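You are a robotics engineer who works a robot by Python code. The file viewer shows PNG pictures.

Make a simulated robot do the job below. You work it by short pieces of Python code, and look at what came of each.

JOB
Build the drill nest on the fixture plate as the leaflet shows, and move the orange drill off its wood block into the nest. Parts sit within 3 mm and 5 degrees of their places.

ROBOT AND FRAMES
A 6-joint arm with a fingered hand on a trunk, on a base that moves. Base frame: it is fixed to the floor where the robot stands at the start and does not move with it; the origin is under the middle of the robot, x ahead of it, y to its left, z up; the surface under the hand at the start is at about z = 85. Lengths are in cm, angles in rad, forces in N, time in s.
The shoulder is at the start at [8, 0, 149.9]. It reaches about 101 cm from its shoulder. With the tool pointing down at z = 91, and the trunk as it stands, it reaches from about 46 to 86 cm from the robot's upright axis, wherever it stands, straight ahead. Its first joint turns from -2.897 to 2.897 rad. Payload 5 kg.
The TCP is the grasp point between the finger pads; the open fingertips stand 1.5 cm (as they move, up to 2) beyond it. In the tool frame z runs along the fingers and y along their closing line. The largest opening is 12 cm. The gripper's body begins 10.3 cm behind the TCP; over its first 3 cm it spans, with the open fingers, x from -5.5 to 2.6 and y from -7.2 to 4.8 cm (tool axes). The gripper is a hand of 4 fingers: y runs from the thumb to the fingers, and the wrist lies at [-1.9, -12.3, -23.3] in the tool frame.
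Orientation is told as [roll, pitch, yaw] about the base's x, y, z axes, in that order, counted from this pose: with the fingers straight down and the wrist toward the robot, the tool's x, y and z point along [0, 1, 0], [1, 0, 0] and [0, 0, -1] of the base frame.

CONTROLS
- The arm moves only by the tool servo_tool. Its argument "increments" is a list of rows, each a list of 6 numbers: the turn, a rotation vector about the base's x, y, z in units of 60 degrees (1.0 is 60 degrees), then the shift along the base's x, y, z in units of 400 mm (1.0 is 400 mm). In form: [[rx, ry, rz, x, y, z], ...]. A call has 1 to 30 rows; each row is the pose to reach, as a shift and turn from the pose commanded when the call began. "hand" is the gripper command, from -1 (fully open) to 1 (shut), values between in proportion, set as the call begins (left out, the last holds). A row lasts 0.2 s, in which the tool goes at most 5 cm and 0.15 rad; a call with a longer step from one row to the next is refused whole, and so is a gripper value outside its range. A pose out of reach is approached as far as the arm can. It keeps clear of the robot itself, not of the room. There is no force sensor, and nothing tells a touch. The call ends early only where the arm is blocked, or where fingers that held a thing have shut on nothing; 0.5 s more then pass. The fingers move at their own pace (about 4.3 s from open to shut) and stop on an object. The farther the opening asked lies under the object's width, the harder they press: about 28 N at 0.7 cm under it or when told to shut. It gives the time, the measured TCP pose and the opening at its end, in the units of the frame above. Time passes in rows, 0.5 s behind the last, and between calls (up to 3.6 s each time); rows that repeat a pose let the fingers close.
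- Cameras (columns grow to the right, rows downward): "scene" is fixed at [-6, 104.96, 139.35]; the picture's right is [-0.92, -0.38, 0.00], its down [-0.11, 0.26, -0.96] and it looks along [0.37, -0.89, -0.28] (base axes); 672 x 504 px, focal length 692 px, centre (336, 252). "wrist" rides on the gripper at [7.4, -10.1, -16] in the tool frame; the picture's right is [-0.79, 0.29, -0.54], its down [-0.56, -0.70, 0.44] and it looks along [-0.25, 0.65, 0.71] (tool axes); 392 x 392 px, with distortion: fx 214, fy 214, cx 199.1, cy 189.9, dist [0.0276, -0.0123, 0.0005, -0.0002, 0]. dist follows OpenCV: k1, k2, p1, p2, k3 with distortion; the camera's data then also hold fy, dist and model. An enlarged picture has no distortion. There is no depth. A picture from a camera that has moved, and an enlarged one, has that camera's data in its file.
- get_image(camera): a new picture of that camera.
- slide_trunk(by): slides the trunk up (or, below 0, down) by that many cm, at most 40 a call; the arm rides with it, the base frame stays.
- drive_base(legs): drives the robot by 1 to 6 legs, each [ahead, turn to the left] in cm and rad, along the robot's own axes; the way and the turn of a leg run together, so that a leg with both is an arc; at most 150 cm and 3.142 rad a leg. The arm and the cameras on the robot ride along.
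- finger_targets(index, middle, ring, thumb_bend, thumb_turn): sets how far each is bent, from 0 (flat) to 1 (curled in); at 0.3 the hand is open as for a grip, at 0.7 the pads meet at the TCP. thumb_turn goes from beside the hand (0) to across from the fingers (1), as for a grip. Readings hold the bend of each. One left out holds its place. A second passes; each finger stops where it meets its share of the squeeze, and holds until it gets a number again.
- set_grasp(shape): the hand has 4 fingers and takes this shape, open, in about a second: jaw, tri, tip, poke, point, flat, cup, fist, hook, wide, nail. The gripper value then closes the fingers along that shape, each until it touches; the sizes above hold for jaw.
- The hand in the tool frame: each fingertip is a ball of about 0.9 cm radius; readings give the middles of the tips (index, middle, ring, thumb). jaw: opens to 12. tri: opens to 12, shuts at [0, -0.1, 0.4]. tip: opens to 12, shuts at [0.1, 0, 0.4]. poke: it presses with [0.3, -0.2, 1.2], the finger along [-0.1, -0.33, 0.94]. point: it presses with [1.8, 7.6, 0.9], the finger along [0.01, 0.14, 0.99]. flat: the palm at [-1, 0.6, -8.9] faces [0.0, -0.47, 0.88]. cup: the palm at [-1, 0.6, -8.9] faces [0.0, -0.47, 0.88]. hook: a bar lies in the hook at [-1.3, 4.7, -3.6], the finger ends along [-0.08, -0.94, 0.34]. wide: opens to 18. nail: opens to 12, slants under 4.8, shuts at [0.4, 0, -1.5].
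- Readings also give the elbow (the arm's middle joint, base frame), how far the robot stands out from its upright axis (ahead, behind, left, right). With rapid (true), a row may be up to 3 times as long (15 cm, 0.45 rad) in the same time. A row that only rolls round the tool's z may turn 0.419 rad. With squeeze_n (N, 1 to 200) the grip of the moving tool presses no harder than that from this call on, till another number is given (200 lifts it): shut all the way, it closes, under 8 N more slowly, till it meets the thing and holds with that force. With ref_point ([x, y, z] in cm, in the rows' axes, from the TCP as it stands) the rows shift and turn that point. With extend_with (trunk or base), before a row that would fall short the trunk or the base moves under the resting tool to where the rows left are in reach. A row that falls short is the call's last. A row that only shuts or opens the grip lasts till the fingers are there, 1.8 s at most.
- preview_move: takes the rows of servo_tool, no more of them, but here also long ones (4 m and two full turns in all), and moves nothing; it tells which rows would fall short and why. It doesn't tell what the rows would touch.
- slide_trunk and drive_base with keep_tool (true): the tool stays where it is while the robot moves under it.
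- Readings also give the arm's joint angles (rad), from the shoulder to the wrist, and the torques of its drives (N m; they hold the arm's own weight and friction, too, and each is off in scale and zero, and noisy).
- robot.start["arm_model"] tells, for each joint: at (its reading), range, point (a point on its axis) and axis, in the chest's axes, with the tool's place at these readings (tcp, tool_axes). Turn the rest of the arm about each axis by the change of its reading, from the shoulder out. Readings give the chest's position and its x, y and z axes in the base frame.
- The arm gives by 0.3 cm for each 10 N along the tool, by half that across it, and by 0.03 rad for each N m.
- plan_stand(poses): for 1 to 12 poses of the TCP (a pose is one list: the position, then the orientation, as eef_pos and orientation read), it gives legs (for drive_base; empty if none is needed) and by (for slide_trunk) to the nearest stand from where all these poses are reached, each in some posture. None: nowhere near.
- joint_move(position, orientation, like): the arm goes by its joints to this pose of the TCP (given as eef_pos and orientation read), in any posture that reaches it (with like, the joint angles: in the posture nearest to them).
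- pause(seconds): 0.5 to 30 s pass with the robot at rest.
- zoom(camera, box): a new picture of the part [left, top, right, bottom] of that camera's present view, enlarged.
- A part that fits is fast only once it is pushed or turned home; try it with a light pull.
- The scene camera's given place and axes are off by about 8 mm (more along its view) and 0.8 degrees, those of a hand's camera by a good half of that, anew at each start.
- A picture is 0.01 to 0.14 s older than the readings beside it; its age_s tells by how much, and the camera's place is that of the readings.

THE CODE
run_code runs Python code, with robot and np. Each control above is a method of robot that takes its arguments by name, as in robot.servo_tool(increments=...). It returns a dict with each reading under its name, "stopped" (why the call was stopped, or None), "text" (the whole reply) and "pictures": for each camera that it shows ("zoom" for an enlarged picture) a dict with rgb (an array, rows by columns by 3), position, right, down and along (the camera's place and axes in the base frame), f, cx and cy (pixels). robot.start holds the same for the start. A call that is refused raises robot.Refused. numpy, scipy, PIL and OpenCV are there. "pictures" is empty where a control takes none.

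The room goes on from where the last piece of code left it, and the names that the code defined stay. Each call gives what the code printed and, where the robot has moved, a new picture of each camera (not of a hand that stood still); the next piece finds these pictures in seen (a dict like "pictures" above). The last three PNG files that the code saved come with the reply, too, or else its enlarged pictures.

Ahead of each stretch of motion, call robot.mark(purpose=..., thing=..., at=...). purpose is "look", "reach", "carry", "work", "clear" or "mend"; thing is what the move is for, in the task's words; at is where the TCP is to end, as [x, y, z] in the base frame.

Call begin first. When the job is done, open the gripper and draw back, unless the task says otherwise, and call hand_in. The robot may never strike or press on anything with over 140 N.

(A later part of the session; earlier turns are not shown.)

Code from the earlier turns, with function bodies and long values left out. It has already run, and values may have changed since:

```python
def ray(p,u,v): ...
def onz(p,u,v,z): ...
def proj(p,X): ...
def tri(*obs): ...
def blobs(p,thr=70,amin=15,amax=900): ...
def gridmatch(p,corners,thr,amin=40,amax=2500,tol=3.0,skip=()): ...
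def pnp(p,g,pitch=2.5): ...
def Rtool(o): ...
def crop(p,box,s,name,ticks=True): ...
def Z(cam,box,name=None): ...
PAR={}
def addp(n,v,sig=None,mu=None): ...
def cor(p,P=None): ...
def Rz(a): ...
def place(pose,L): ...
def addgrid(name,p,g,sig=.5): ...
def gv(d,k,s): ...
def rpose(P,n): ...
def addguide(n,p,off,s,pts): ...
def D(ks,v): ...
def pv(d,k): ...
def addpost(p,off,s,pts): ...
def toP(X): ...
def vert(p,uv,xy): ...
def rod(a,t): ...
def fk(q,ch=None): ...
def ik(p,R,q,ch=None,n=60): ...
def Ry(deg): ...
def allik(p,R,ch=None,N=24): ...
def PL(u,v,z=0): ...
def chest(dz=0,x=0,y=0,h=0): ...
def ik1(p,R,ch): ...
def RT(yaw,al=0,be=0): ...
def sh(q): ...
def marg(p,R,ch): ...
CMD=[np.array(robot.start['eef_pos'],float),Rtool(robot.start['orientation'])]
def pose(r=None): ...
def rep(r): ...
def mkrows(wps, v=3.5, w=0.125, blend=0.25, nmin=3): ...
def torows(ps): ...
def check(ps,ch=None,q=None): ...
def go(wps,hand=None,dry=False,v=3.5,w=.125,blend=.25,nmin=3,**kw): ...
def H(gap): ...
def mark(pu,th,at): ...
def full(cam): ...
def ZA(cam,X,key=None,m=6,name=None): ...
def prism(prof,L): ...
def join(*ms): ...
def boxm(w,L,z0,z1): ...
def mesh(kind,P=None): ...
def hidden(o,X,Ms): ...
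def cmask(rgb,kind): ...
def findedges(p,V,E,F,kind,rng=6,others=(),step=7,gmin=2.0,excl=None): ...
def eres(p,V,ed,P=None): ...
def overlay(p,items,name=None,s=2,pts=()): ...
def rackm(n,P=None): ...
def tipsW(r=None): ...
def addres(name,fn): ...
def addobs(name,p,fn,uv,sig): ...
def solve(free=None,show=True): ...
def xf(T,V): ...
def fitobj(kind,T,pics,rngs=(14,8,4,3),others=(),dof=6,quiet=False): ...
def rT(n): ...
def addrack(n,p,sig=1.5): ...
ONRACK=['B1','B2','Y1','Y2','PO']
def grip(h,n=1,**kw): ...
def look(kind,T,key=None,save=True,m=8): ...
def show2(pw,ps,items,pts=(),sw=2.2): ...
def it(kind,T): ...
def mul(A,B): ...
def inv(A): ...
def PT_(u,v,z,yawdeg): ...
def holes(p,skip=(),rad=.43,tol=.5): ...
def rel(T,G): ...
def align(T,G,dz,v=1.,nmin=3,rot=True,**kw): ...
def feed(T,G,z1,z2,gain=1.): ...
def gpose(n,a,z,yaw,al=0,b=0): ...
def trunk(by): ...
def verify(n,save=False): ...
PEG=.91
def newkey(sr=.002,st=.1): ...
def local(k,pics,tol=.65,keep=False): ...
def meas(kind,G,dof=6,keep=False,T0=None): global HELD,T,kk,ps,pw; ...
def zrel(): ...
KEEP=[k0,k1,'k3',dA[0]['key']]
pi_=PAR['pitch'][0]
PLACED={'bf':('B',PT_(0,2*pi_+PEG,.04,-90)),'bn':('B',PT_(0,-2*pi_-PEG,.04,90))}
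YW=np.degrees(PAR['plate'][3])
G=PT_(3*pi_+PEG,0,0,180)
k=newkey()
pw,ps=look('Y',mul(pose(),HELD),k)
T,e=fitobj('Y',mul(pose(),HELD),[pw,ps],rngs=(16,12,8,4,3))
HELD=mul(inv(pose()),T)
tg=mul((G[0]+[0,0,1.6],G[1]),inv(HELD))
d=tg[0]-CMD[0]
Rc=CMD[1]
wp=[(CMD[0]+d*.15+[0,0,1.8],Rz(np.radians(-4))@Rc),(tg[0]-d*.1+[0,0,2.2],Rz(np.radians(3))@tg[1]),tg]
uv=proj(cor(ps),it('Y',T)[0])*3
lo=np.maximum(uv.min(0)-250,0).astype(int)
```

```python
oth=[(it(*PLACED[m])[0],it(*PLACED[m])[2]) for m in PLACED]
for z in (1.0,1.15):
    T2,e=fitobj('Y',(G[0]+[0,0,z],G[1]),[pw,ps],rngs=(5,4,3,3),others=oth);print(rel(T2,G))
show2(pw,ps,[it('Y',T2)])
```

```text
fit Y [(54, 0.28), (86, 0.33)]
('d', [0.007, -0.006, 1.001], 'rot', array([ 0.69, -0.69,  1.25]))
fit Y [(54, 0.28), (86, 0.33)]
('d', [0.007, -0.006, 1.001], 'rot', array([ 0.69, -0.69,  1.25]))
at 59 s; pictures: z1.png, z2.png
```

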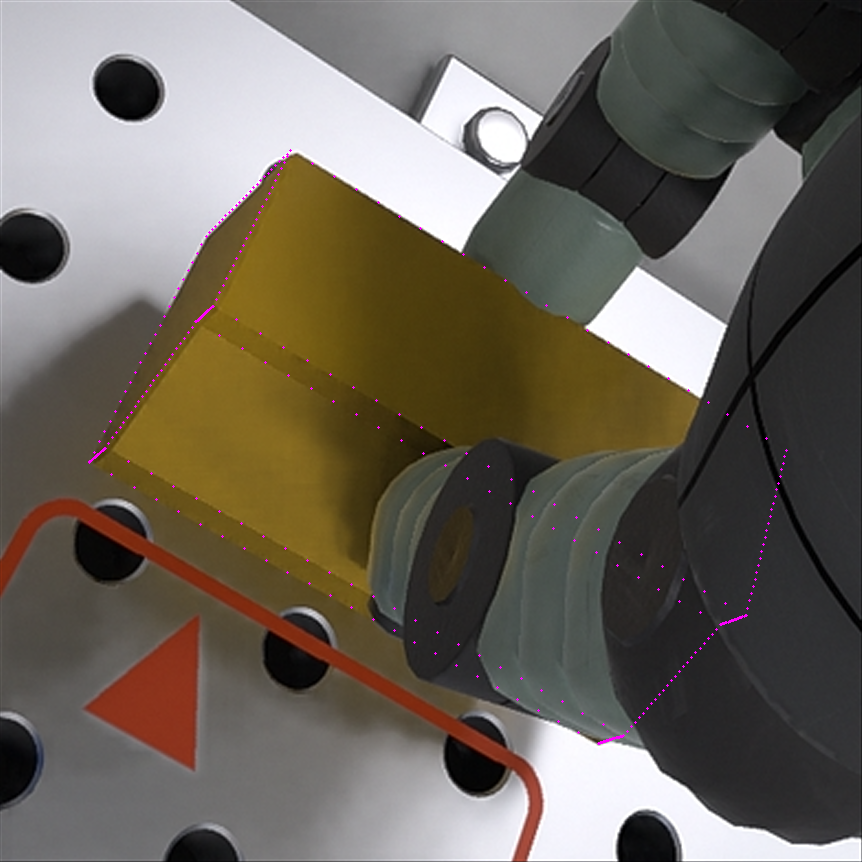

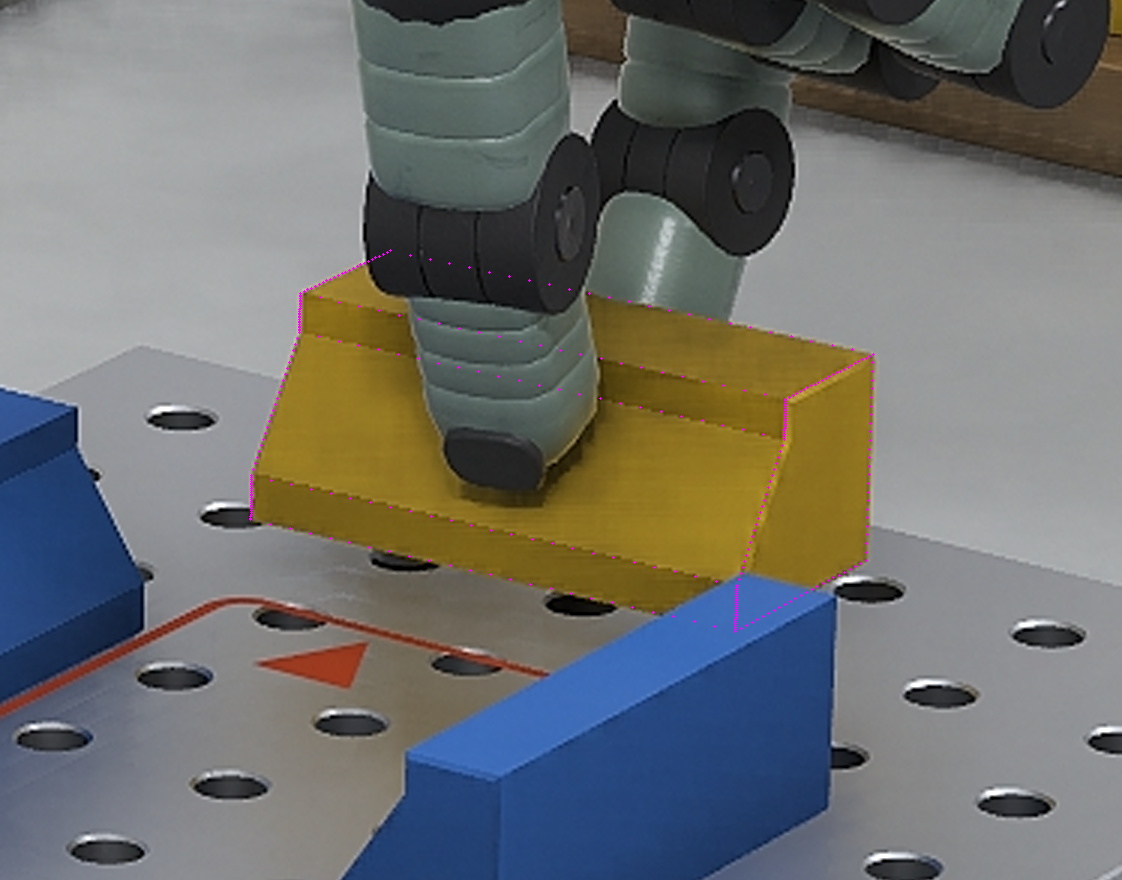

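```python
go([(CMD[0]+[0,0,-.25],Rz(np.radians(-.9))@CMD[1])],v=.2)
meas('Y',G);print(zrel())
if zrel().max()<.92:
    mark('work','press first yellow guide home',CMD[0]-[0,0,.8])
    go([(CMD[0]+[0,0,-(zrel().mean()+.25)],None)],v=.35)
    meas('Y',G)
```

```text
t 59.5 stop None pos [ 41.28 -26.69  89.97] err [ 0.02 -0.   -0.05] rerr [-0.1  -0.08  0.08] gap 1.32 
  q [0.426, -0.065, 0.0, 1.707, -0.59, -1.45, 1.368] tau [-1.02, 10.07, 0.73, 6.53, -1.13, 0.67, 0.09] chest [-0.07, -0.08, 155.87] 
  tips [[0.1, 1.48, 0.53], [-1.07, -0.22, -6.92], [-3.31, -0.57, -7.76], [0.02, -2.03, 0.4]]
holes 1 mean [0.058, -0.05, 0.817, 0.864] sd [0.0, 0.0, 0.0, 0.0]
holes 16 mean [0.062, -0.039, 0.804, 0.841] sd [0.007, 0.007, 0.013, 0.017]
holes 1 mean [-0.009, -0.011, 0.813, 0.863] sd [0.0, 0.0, 0.0, 0.0]
holes 16 mean [0.001, 0.001, 0.804, 0.84] sd [0.005, 0.005, 0.015, 0.015]
fit Y [(58, 0.28), (83, 0.29)]
('d', [-0.013, -0.025, 0.812], 'rot', array([ 0.47, -0.06, -0.05])) key [ 0.05  0.05 -0.01]
pegs [[-0.014, -0.018, -0.207], [-0.01, -0.018, -0.166]]
[0.79 0.83]
t 60.9 stop None pos [ 41.27 -26.7   89.21] err [ 0.01 -0.01  0.26] rerr [-0.08 -0.26  0.19] gap 1.33 
  q [0.428, -0.063, 0.0, 1.679, -0.592, -1.429, 1.382] tau [-1.05, 8.75, 0.25, 5.24, -1.01, 0.56, 0.19] chest [-0.02, 0.06, 155.88] 
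  tips [[0.23, 1.44, 0.44], [-1.07, -0.22, -6.92], [-3.31, -0.57, -7.76], [0.02, -2.03, 0.4]]
holes 15 mean [0.102, -0.133, 0.804, 0.835] sd [0.004, 0.009, 0.01, 0.017]
holes 15 mean [-0.0, 0.0, 0.804, 0.834] sd [0.003, 0.007, 0.011, 0.017]
fit Y [(56, 0.3), (71, 0.28)]
('d', [-0.025, -0.042, 0.03], 'rot', array([ 0.24, -0.17,  0.02])) key [ 0.15  0.07 -0.01]
pegs [[-0.021, -0.037, -0.977], [-0.023, -0.037, -0.957]]
at 61 s; pictures: scene, wrist, z1.png, z2.png
```

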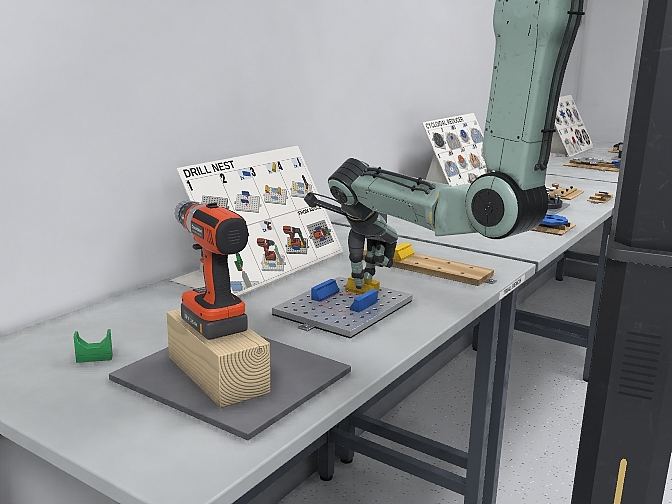

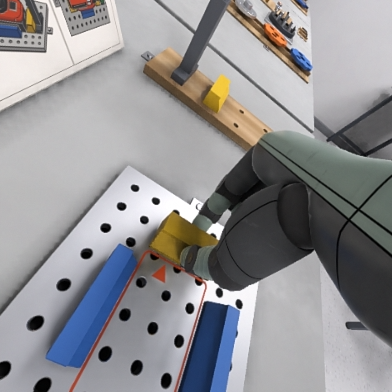

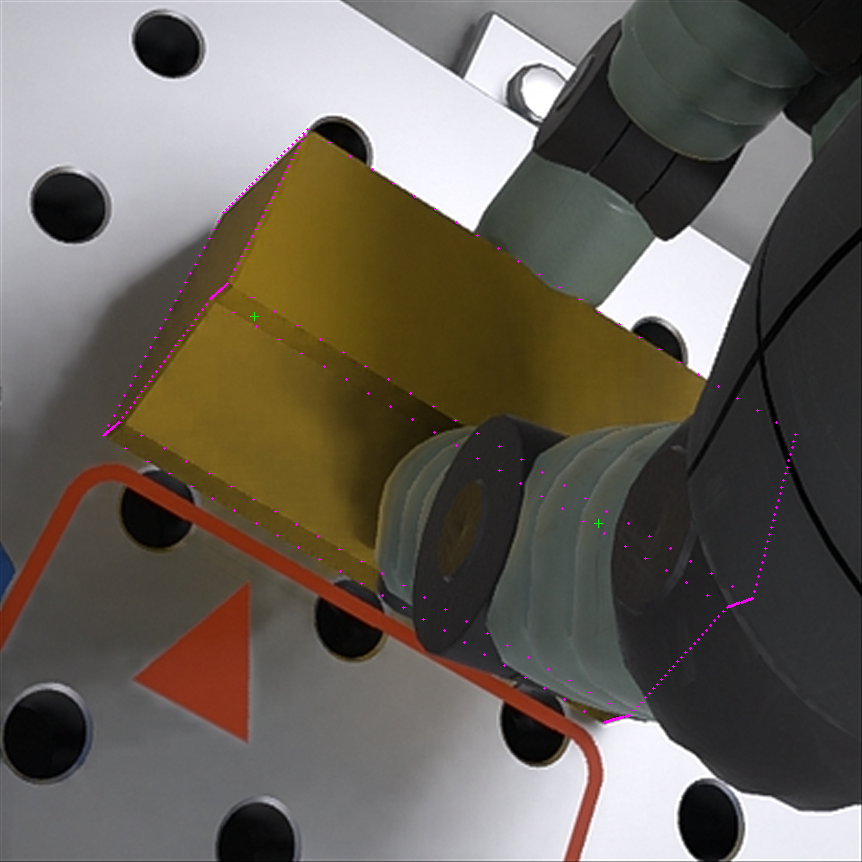

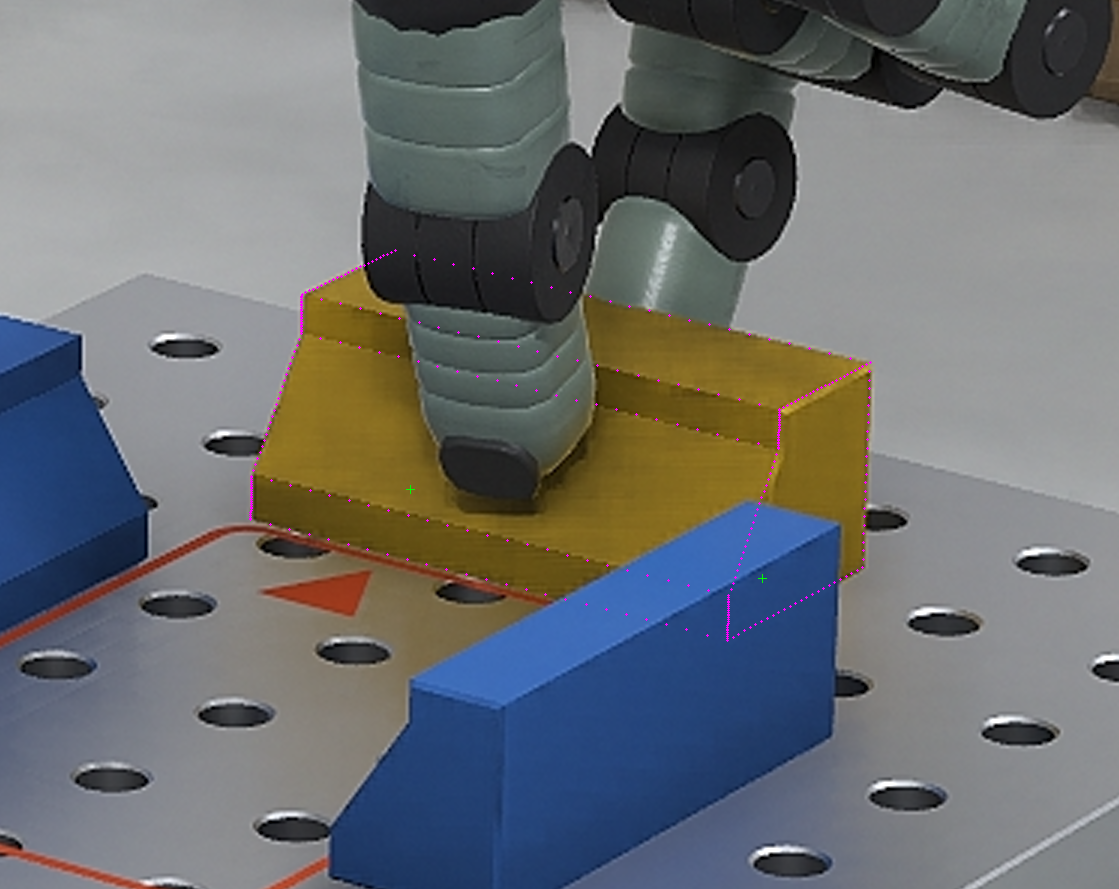

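```python
PLACED['yr']=('Y',(G[0]+[0,0,.04],G[1]))
g=gpose('Y2',1.12,1.4,YW,6)
mark('clear','first yellow guide',CMD[0]+[0,0,4])
grip(H(3.4))
mark('reach','second yellow guide',g[0])
wp=[(CMD[0]+[0,0,4.5],None),(g[0]+[0,0,5.8],g[1]),(g[0]+[0,0,2.6],g[1])]
if not check(mkrows(wp)): go(wp,blend=.6,v=3,hand=H(9))
k=newkey();pw,ps=look('Y',rT('Y2'),k);show2(pw,ps,[rackm('Y2')],tipsW()[[0,3]])
```

```text
t 62.6 stop None pos [ 41.25 -26.71  89.03] err [-0.01 -0.02  0.08] rerr [ 0.06 -0.17  0.19] gap 3.72 
  q [0.426, -0.063, 0.0, 1.676, -0.592, -1.426, 1.384] tau [-0.96, 10.33, 1.05, 6.94, -1.29, 0.42, 0.27] chest [0.04, 0.04, 155.78] 
  tips [[0.17, 2.76, 0.55], [-1.08, -0.46, -5.66], [-3.32, -0.8, -6.57], [0.04, -2.85, 0.28]]
rows 13 bad [] qmin [ 0.43 -0.06  1.17 -0.59 -1.51  0.99] qmax [ 0.91  0.36  1.79 -0.46 -1.07  1.37]
t 65.8 stop None pos [ 41.32 -53.75  90.86] err [-0.11  0.08 -0.09] rerr [ 0.08 -0.15  0.21] gap 8.87 
  q [0.916, 0.358, 0.0, 1.175, -0.475, -1.066, 1.031] tau [-1.72, 19.88, 1.2, 7.84, -1.01, 1.1, 0.22] chest [0.04, 0.04, 155.78] 
  tips [[-0.12, 5.31, 0.49], [-1.11, -0.46, -5.59], [-3.25, -0.76, -6.43], [-0.01, -5.5, 0.26]]
at 66 s; pictures: scene, wrist, z1.png, z2.png
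```

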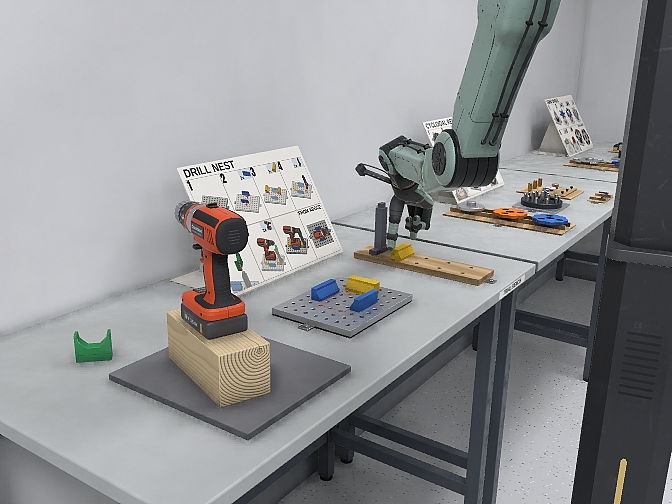

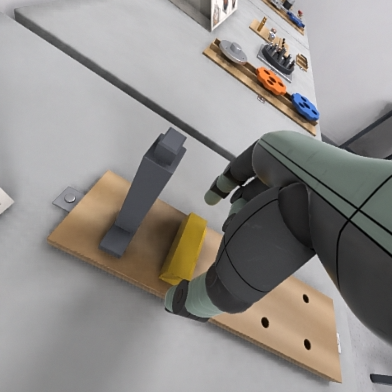

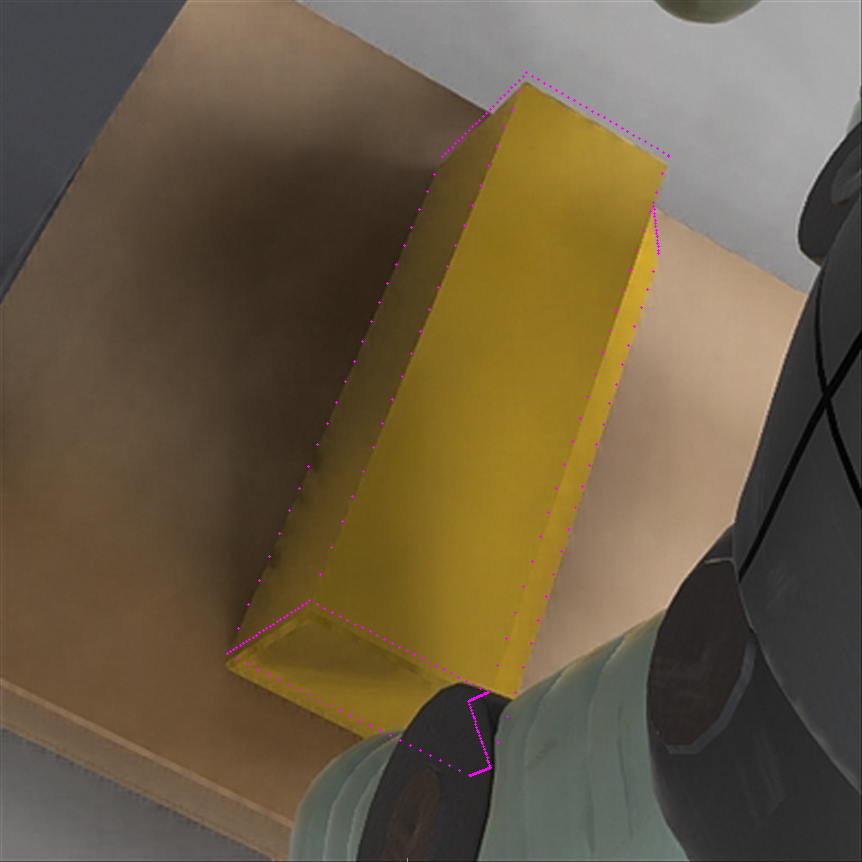

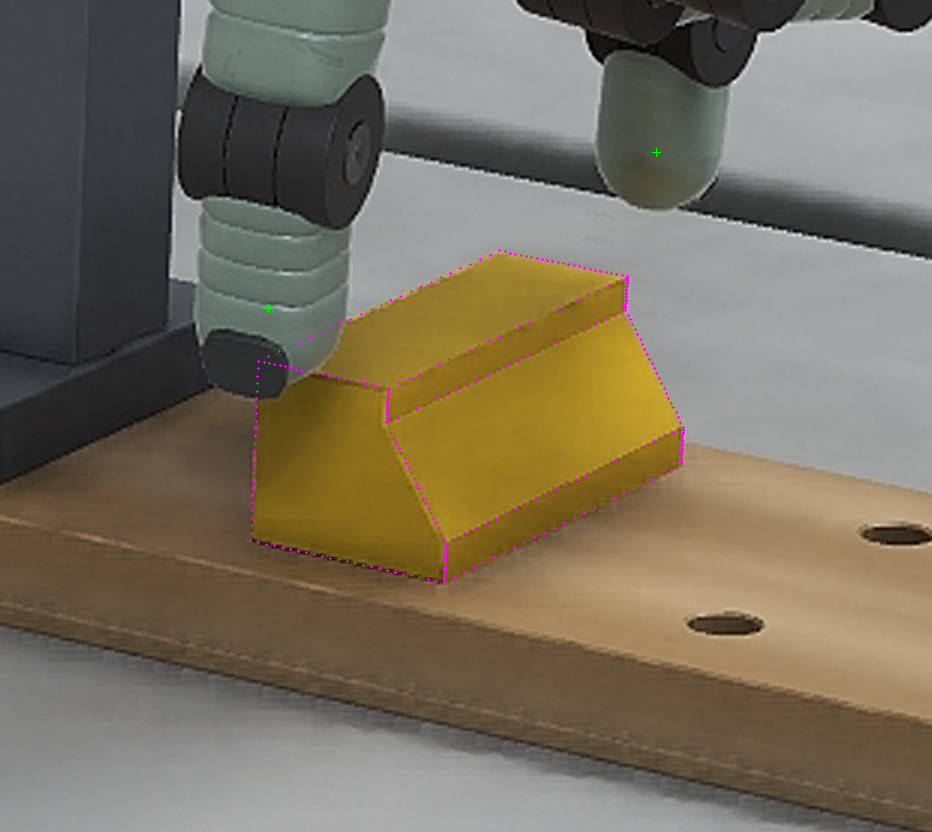

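```python
ppo2=ZA('wrist',rackm('PO')[0][16:],k,m=10);ppo3=ZA('wrist',rackm('PO')[0],k);addrack('Y2',pw);addrack('PO',ppo3);KEEP.append(k)
go([(g[0]+[0.05,0,0],g[1])],v=1.5)
r=grip(1,squeeze_n=18)
assert 5.6<r['finger_gap']<6.6 and abs(r['fingertips'][0][0]-r['fingertips'][3][0])<.4
HELD=mul(inv(pose()),rT('Y2'));ONRACK.remove('Y2')
G=PT_(-3*pi_-PEG,0,0,0)
tg=mul((G[0]+[0,0,1.6],G[1]),inv(HELD));print(tg[0])
mark('carry','second yellow guide',tg[0]-[0,0,1.6])
r=go([(CMD[0]+[0,0,2.0],None)],v=.9)
d=tg[0]-CMD[0];Rc=CMD[1]
wp=[(CMD[0]+d*.22+[-1,0,3.3],Rz(np.radians(8))@Rc),(tg[0]-d*.02+[0,0,3.6],Rz(np.radians(-2))@tg[1]),tg]
if r['finger_gap']>5.5 and not check(mkrows(wp)): go(wp,blend=.6)
meas('Y',G,keep=True);KEEP.append(kk)
```

```text
fit Y [(82, 0.38)]
fit P [(163, 0.42)]
t 66.8 stop None pos [ 41.43 -53.93  88.4 ] err [-0.05 -0.1   0.05] rerr [ 0.08 -0.15  0.21] gap 8.87 
  q [0.913, 0.379, 0.0, 1.066, -0.501, -0.99, 1.082] tau [-0.26, 20.78, 0.65, 6.67, -0.94, 1.02, 0.32] chest [0.04, 0.04, 155.78] 
  tips [[-0.12, 5.31, 0.49], [-1.11, -0.46, -5.59], [-3.25, -0.76, -6.43], [-0.01, -5.5, 0.26]]
t 68.7 stop None pos [ 41.42 -53.9   88.4 ] err [-0.06 -0.07  0.05] rerr [ 0.03 -0.14  0.21] gap 6.05 
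  q [0.913, 0.377, 0.0, 1.068, -0.503, -0.99, 1.084] tau [-0.64, 20.92, 0.37, 6.82, -0.78, 0.87, 0.11] chest [0.03, 0.04, 155.78] 
  tips [[0.02, 3.88, 0.51], [-1.1, -0.35, -6.17], [-3.19, -0.81, -7.09], [0.03, -4.17, 0.43]]
[ 44.64 -12.2   89.96]
t 70.1 stop None pos [ 41.54 -53.83  90.31] err [ 0.06 -0.   -0.04] rerr [ 0.03 -0.14  0.21] gap 6.0 
  q [0.913, 0.365, 0.0, 1.148, -0.482, -1.049, 1.047] tau [-1.0, 19.76, 1.0, 7.66, -0.82, 1.05, 0.21] chest [0.04, 0.03, 155.78] 
  tips [[-0.08, 3.92, 0.54], [-1.1, -0.29, -7.05], [-3.34, -0.57, -7.78], [0.03, -4.17, 0.43]]
rows 18 bad [] qmin [ 0.54 -0.26  1.2  -0.48 -1.19 -0.38] qmax [ 0.9   0.34  1.97  0.32 -1.04  1.03]
t 74.2 stop None pos [ 44.71 -12.19  89.94] err [ 0.07  0.01 -0.02] rerr [ 0.29 -0.   -0.22] gap 6.0 
  q [0.532, -0.255, 0.0, 1.862, 0.325, -1.031, -0.37] tau [-0.57, 7.79, 0.67, 8.66, 0.69, 1.46, 0.21] chest [0.04, 0.07, 155.78] 
  tips [[-0.08, 3.92, 0.54], [-1.1, -0.29, -7.05], [-3.34, -0.57, -7.78], [0.03, -4.17, 0.43]]
holes 4 mean [0.057, 0.014, 0.798, 0.822] sd [0.002, 0.008, 0.008, 0.007]
holes 12 mean [0.047, 0.01, 0.784, 0.826] sd [0.01, 0.01, 0.024, 0.016]
holes 4 mean [0.006, 0.001, 0.794, 0.821] sd [0.001, 0.002, 0.011, 0.007]
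holes 12 mean [-0.007, 0.0, 0.782, 0.823] sd [0.006, 0.003, 0.024, 0.017]
fit Y [(82, 0.43), (72, 0.33)]
('d', [0.121, 0.209, 1.615], 'rot', array([ 0.42, -0.23,  0.  ])) key [ 0.01  0.04 -0.03]
pegs [[0.125, 0.217, 0.6], [0.125, 0.217, 0.636]]
at 74 s; pictures: scene, wrist, z1.png, z2.png
```

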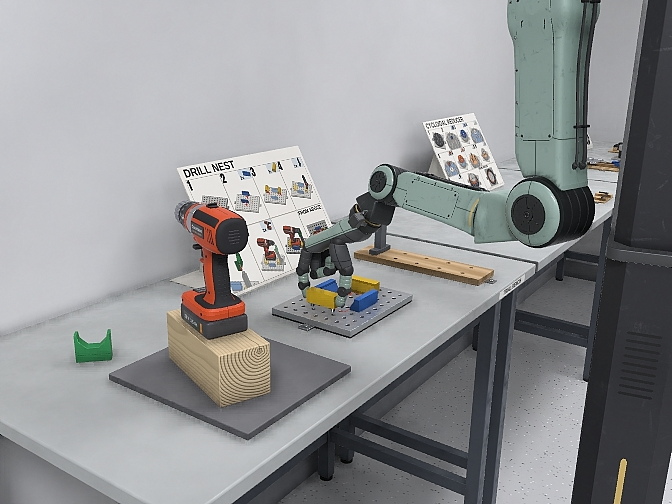

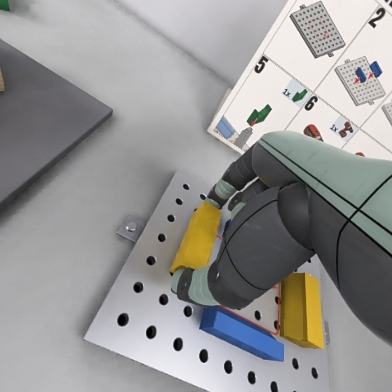

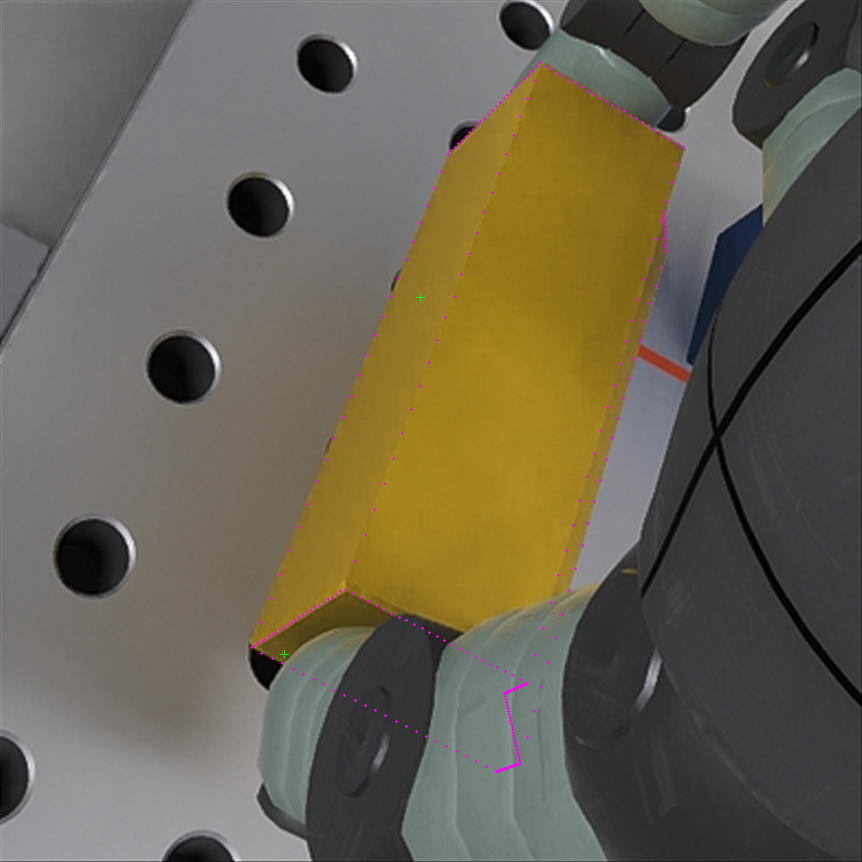

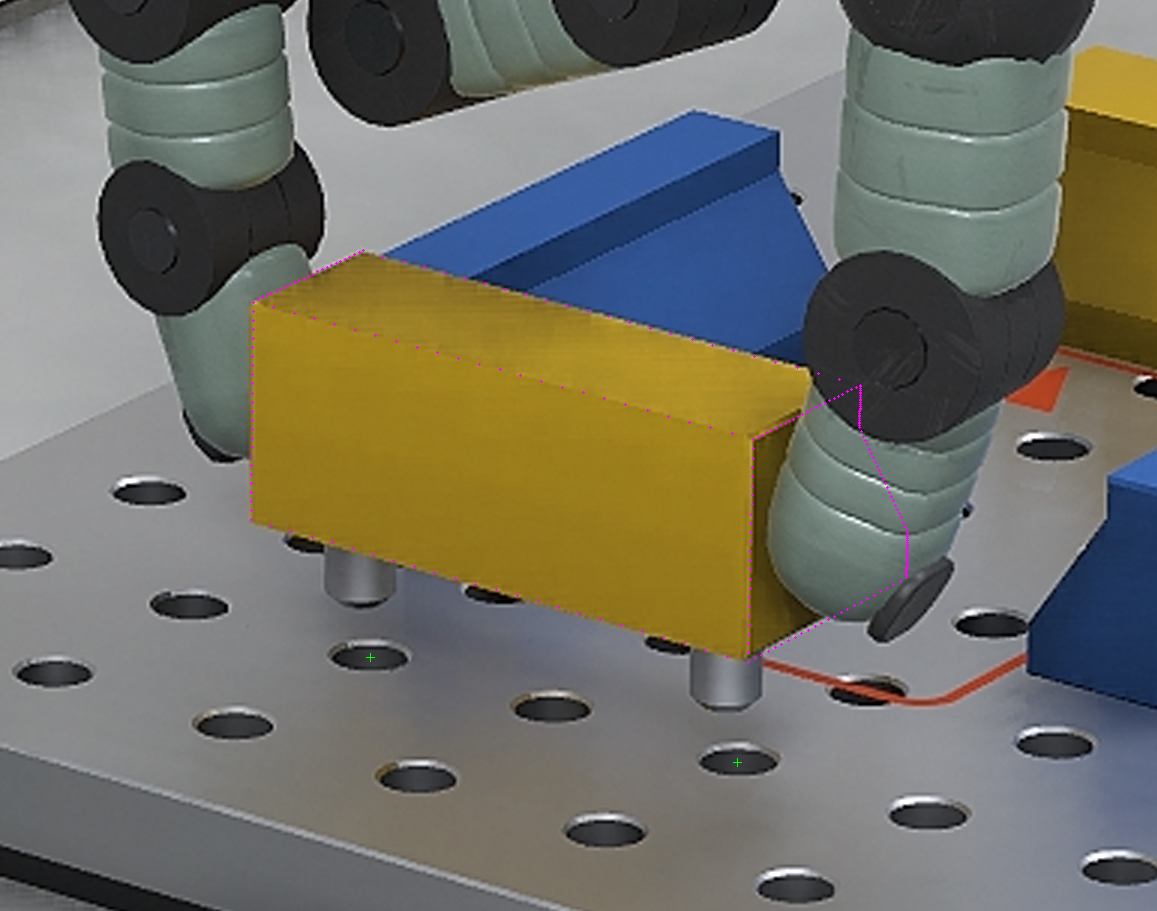

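```python
l1=Z('wrist',[245,0,375,130]);crop(l1,[0,0,392,392],2.5,'z3.png')
align(T,G,1.15)
meas('Y',G)
def pegerr(a=None):
    a=PEG if a is None else a
    pg=np.array([[a,-2.5,-1],[a,2.5,-1]]);return np.linalg.norm((xf(mul(inv(G),T),pg)-pg)[:,:2],axis=1).max()
if pegerr()<.16:
    feed(T,G,1.08,.8,1.15)
    meas('Y',G);print(zrel())
    if zrel().max()<.93:
        mark('work','press second yellow guide home',CMD[0]-[0,0,.8])
        go([(CMD[0]+[0,0,-(zrel().mean()+.4)],None)],v=.45)
        meas('Y',G)
```

```text
t 74.9 stop None pos [ 44.47 -12.03  89.57] err [0.   0.01 0.08] rerr [ 0.03  0.15 -0.22] gap 6.0 
  q [0.532, -0.253, 0.0, 1.854, 0.321, -1.035, -0.367] tau [-0.72, 6.46, 0.63, 7.74, 0.5, 1.09, 0.21] chest [0.03, 0.06, 155.78] 
  tips [[-0.08, 3.92, 0.54], [-1.1, -0.29, -7.05], [-3.34, -0.57, -7.78], [0.03, -4.17, 0.43]]
holes 3 mean [0.099, 0.037, 0.804, 0.814] sd [0.006, 0.007, 0.005, 0.005]
holes 12 mean [0.1, 0.026, 0.789, 0.835] sd [0.02, 0.019, 0.021, 0.016]
holes 3 mean [0.006, -0.001, 0.802, 0.812] sd [0.003, 0.003, 0.007, 0.001]
holes 11 mean [-0.004, -0.0, 0.786, 0.827] sd [0.005, 0.004, 0.021, 0.013]
fit Y [(78, 0.36), (73, 0.2)]
('d', [0.058, -0.048, 1.237], 'rot', array([-0.1, -0.1, -0.1])) key [ 0.02  0.08 -0.07]
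pegs [[0.055, -0.052, 0.243], [0.064, -0.052, 0.234]]
t 76.1 stop None pos [ 44.54 -11.86  89.01] err [ 0.01  0.13 -0.04] rerr [ 0.06  0.25 -0.33] gap 5.95 
  q [0.529, -0.253, 0.0, 1.84, 0.323, -1.021, -0.368] tau [-1.92, 6.78, 0.39, 8.12, 0.61, 1.24, 0.13] chest [0.05, 0.05, 155.78] 
  tips [[-0.08, 3.92, 0.54], [-1.1, -0.29, -7.05], [-3.34, -0.57, -7.78], [-0.07, -4.23, 0.33]]
holes 3 mean [0.258, -0.007, 0.8, 0.812] sd [0.003, 0.007, 0.002, 0.002]
holes 11 mean [0.243, 0.007, 0.783, 0.825] sd [0.011, 0.023, 0.021, 0.017]
holes 3 mean [0.008, -0.003, 0.799, 0.813] sd [0.002, 0.002, 0.005, 0.004]
holes 11 mean [-0.006, 0.001, 0.786, 0.828] sd [0.008, 0.004, 0.021, 0.018]
fit Y [(79, 0.43), (72, 0.34)]
('d', [0.043, -0.036, 0.762], 'rot', array([-0.16, -0.26,  0.94])) key [0.02 0.26 0.07]
pegs [[0.089, -0.023, -0.227], [0.006, -0.024, -0.241]]
[0.77 0.76]
t 77.2 stop None pos [ 44.53 -12.17  88.28] err [-0.   -0.18  0.39] rerr [-0.12 -0.07  0.08] gap 5.96 
  q [0.534, -0.25, 0.0, 1.81, 0.339, -0.997, -0.396] tau [-0.32, 5.11, 0.71, 4.37, -0.18, 0.67, -0.19] chest [-0.05, -0.03, 155.8] 
  tips [[-0.08, 3.92, 0.54], [-1.1, -0.29, -7.05], [-3.34, -0.57, -7.78], [-0.14, -4.3, 0.42]]
holes 3 mean [0.175, -0.061, 0.804, 0.823] sd [0.002, 0.009, 0.003, 0.002]
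holes 10 mean [0.172, -0.067, 0.783, 0.834] sd [0.023, 0.026, 0.023, 0.014]
holes 3 mean [0.007, -0.0, 0.8, 0.818] sd [0.002, 0.003, 0.001, 0.002]
holes 10 mean [-0.006, 0.001, 0.781, 0.831] sd [0.007, 0.004, 0.025, 0.015]
fit Y [(82, 0.45), (73, 0.31)]
('d', [0.06, -0.014, 0.034], 'rot', array([ 0.44, -0.17,  0.78])) key [ 0.14  0.13 -0.09]
pegs [[0.097, 0.007, -0.982], [0.029, 0.006, -0.944]]
at 77 s; pictures: scene, wrist, z3.png, z1.png, z2.png
```

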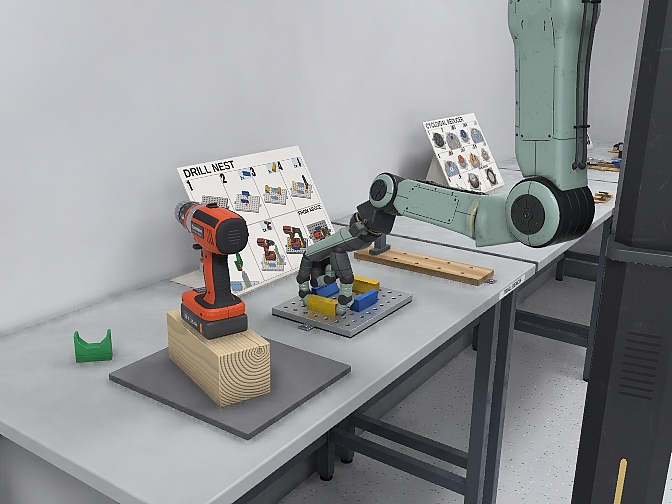

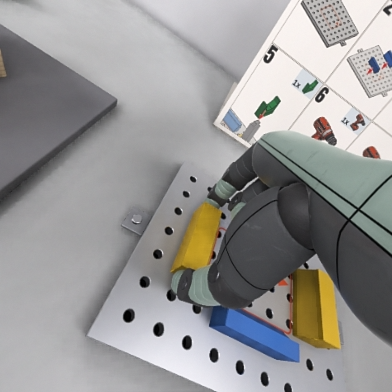

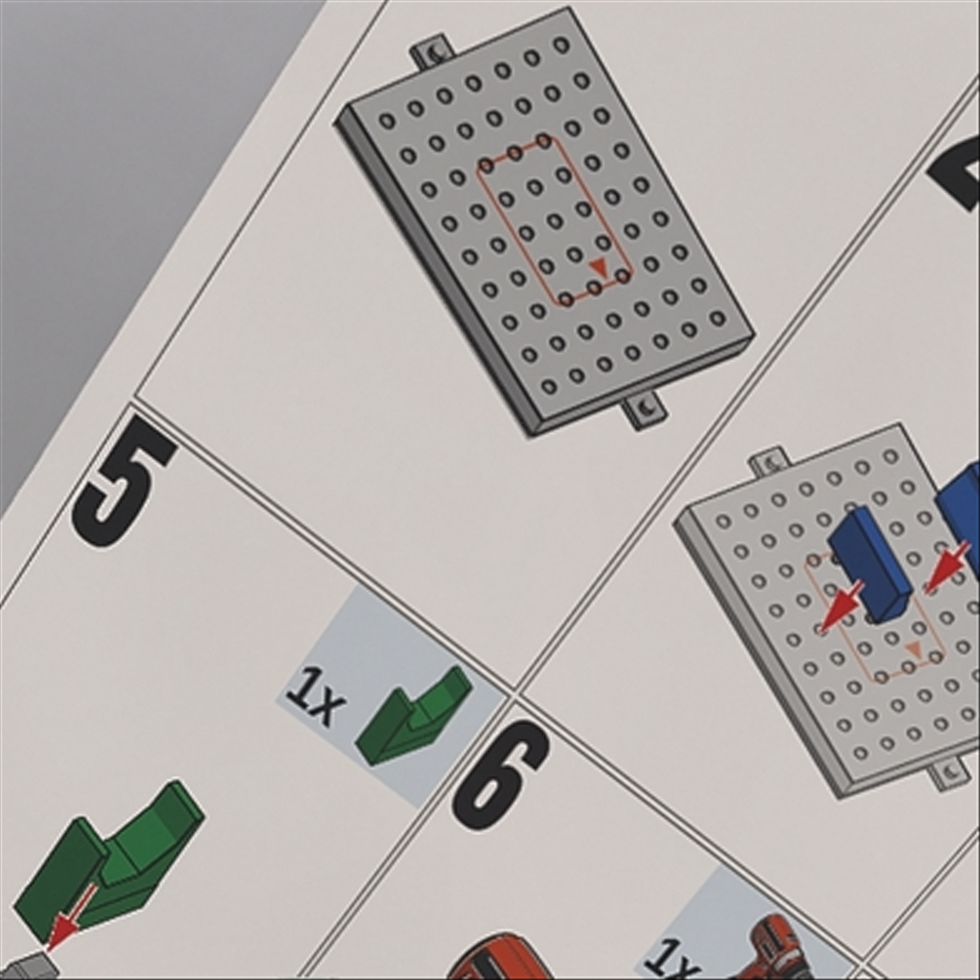

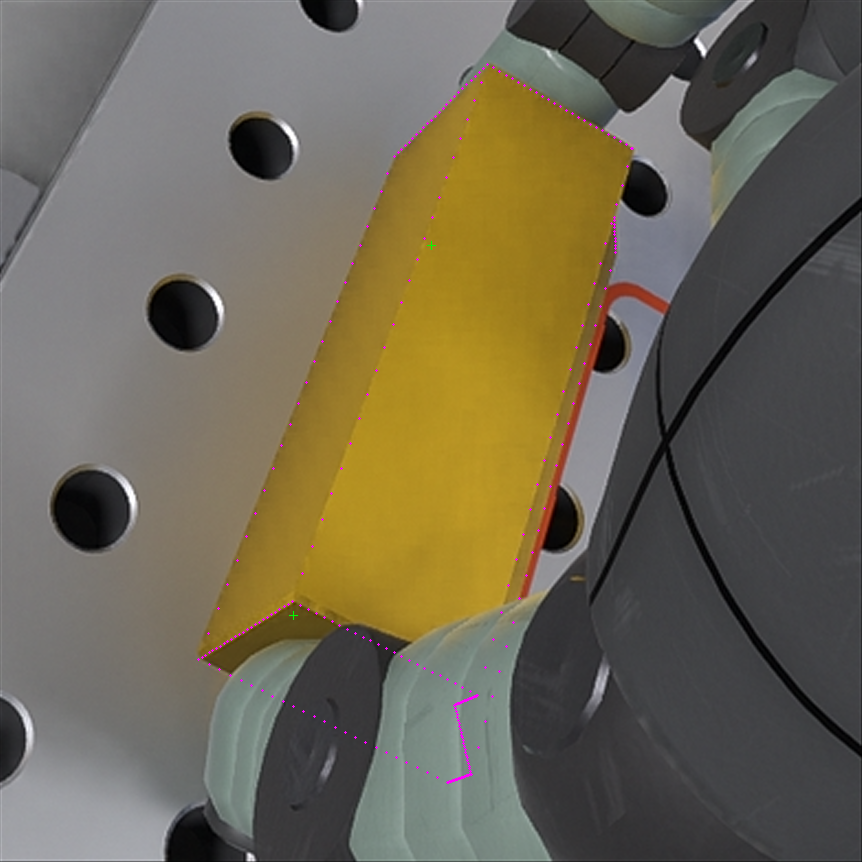

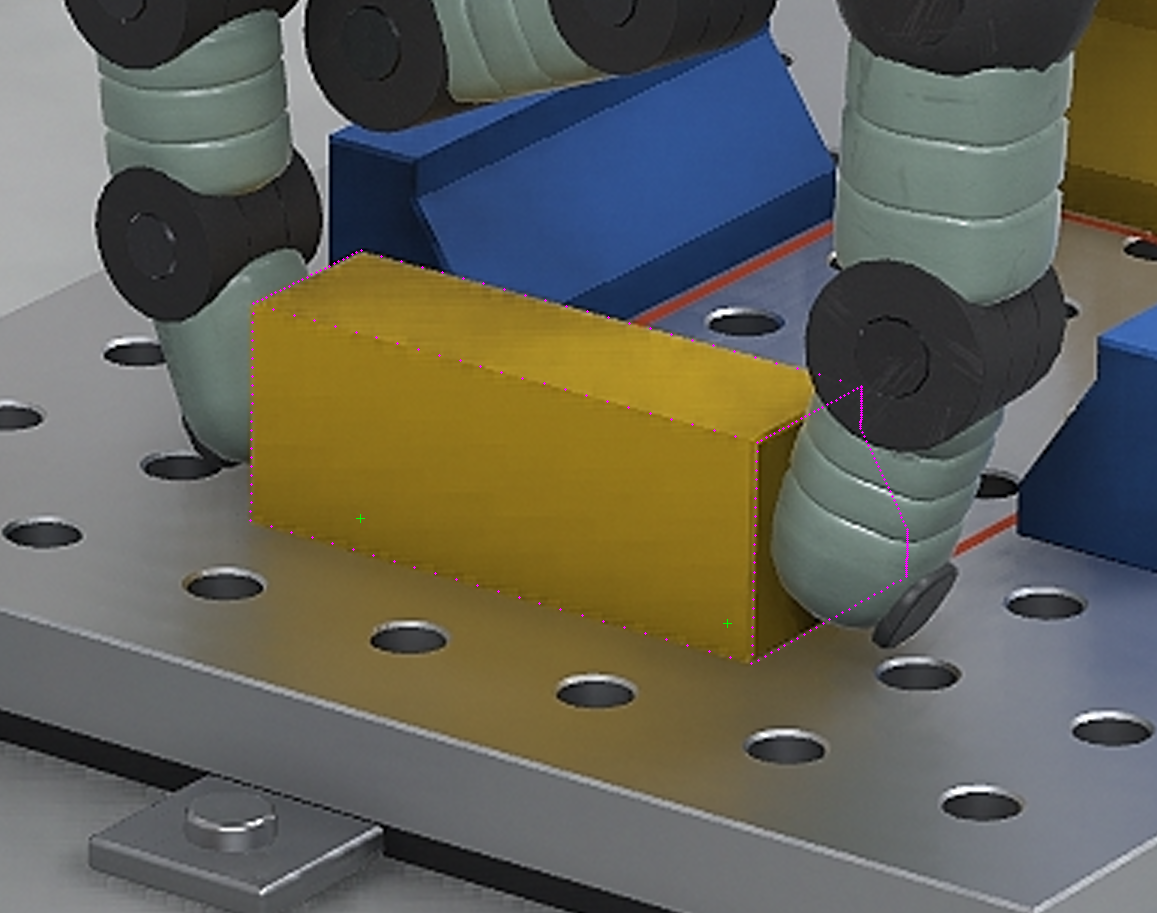

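```python
PLACED['yl']=('Y',(G[0]+[0,0,.04],G[1]))
overlay(ppo3,[rackm('PO')],'z3.png',2.5)
R=RT(YW,-4);g=(place(rpose(PAR,'PO'),[0,0,10.5])-R@[.04,-.15,.45],R)
mark('clear','second yellow guide',CMD[0]+[0,0,5])
grip(H(8.2))
go([(CMD[0]+[0,0,4.2],None)],v=2.5)
mark('reach','post',g[0])
wp=[(g[0]+[0,10,5.5],Rz(.3)@g[1]),(g[0]+[0,0,5.5],g[1]),(g[0]+[0,0,2.2],g[1])]
if not check(mkrows(wp)): go(wp,blend=.6,hand=H(4.6))
k=newkey();Vt=rackm('PO')[0][16:];Vt=np.vstack([Vt,tipsW()[[0,3]],Vt-[0,0,2]])
pw=ZA('wrist',Vt,k);ps=ZA('scene',Vt);show2(pw,ps,[rackm('PO')],tipsW()[[0,3]])
```

```text
t 78.9 stop None pos [ 44.35 -12.03  88.04] err [-0.18 -0.04  0.15] rerr [-0.12 -0.07  0.08] gap 8.14 
  q [0.536, -0.253, 0.0, 1.806, 0.34, -0.99, -0.4] tau [-2.2, 7.19, 0.01, 7.26, 0.75, 1.34, 0.28] chest [-0.03, -0.07, 155.78] 
  tips [[-0.01, 5.0, 0.43], [-1.09, -0.4, -5.6], [-3.33, -0.91, -6.66], [-0.04, -5.19, 0.3]]
t 80.1 stop None pos [ 44.38 -11.94  92.09] err [-0.15  0.05  0.  ] rerr [-0.02  0.15  0.25] gap 8.06 
  q [0.538, -0.26, 0.0, 1.932, 0.318, -1.105, -0.358] tau [-1.42, 7.12, 0.57, 7.71, 0.55, 1.07, 0.13] chest [-0.05, 0.01, 155.76] 
  tips [[0.03, 5.0, 0.55], [-1.09, -0.4, -5.6], [-3.33, -0.91, -6.66], [-0.03, -5.03, 0.28]]
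rows 17 bad [] qmin [ 0.54 -0.25  1.06 -0.58 -1.46 -0.32] qmax [ 0.8   0.59  1.95  0.29 -1.11  1.  ]
t 84.0 stop None pos [ 47.55 -55.17  99.73] err [-0.01  0.04  0.05] rerr [ 0.02 -0.17 -0.25] gap 4.61 
  q [0.803, 0.59, 0.0, 1.063, -0.574, -1.347, 1.002] tau [-1.26, 24.17, 0.66, 7.77, -1.16, 0.81, 0.24] chest [-0.06, 0.0, 155.76] 
  tips [[-0.04, 3.04, 0.47], [-1.13, -0.53, -5.48], [-3.28, -0.79, -6.52], [0.01, -3.34, 0.26]]
at 84 s; pictures: scene, wrist, z3.png, z1.png, z2.png
```

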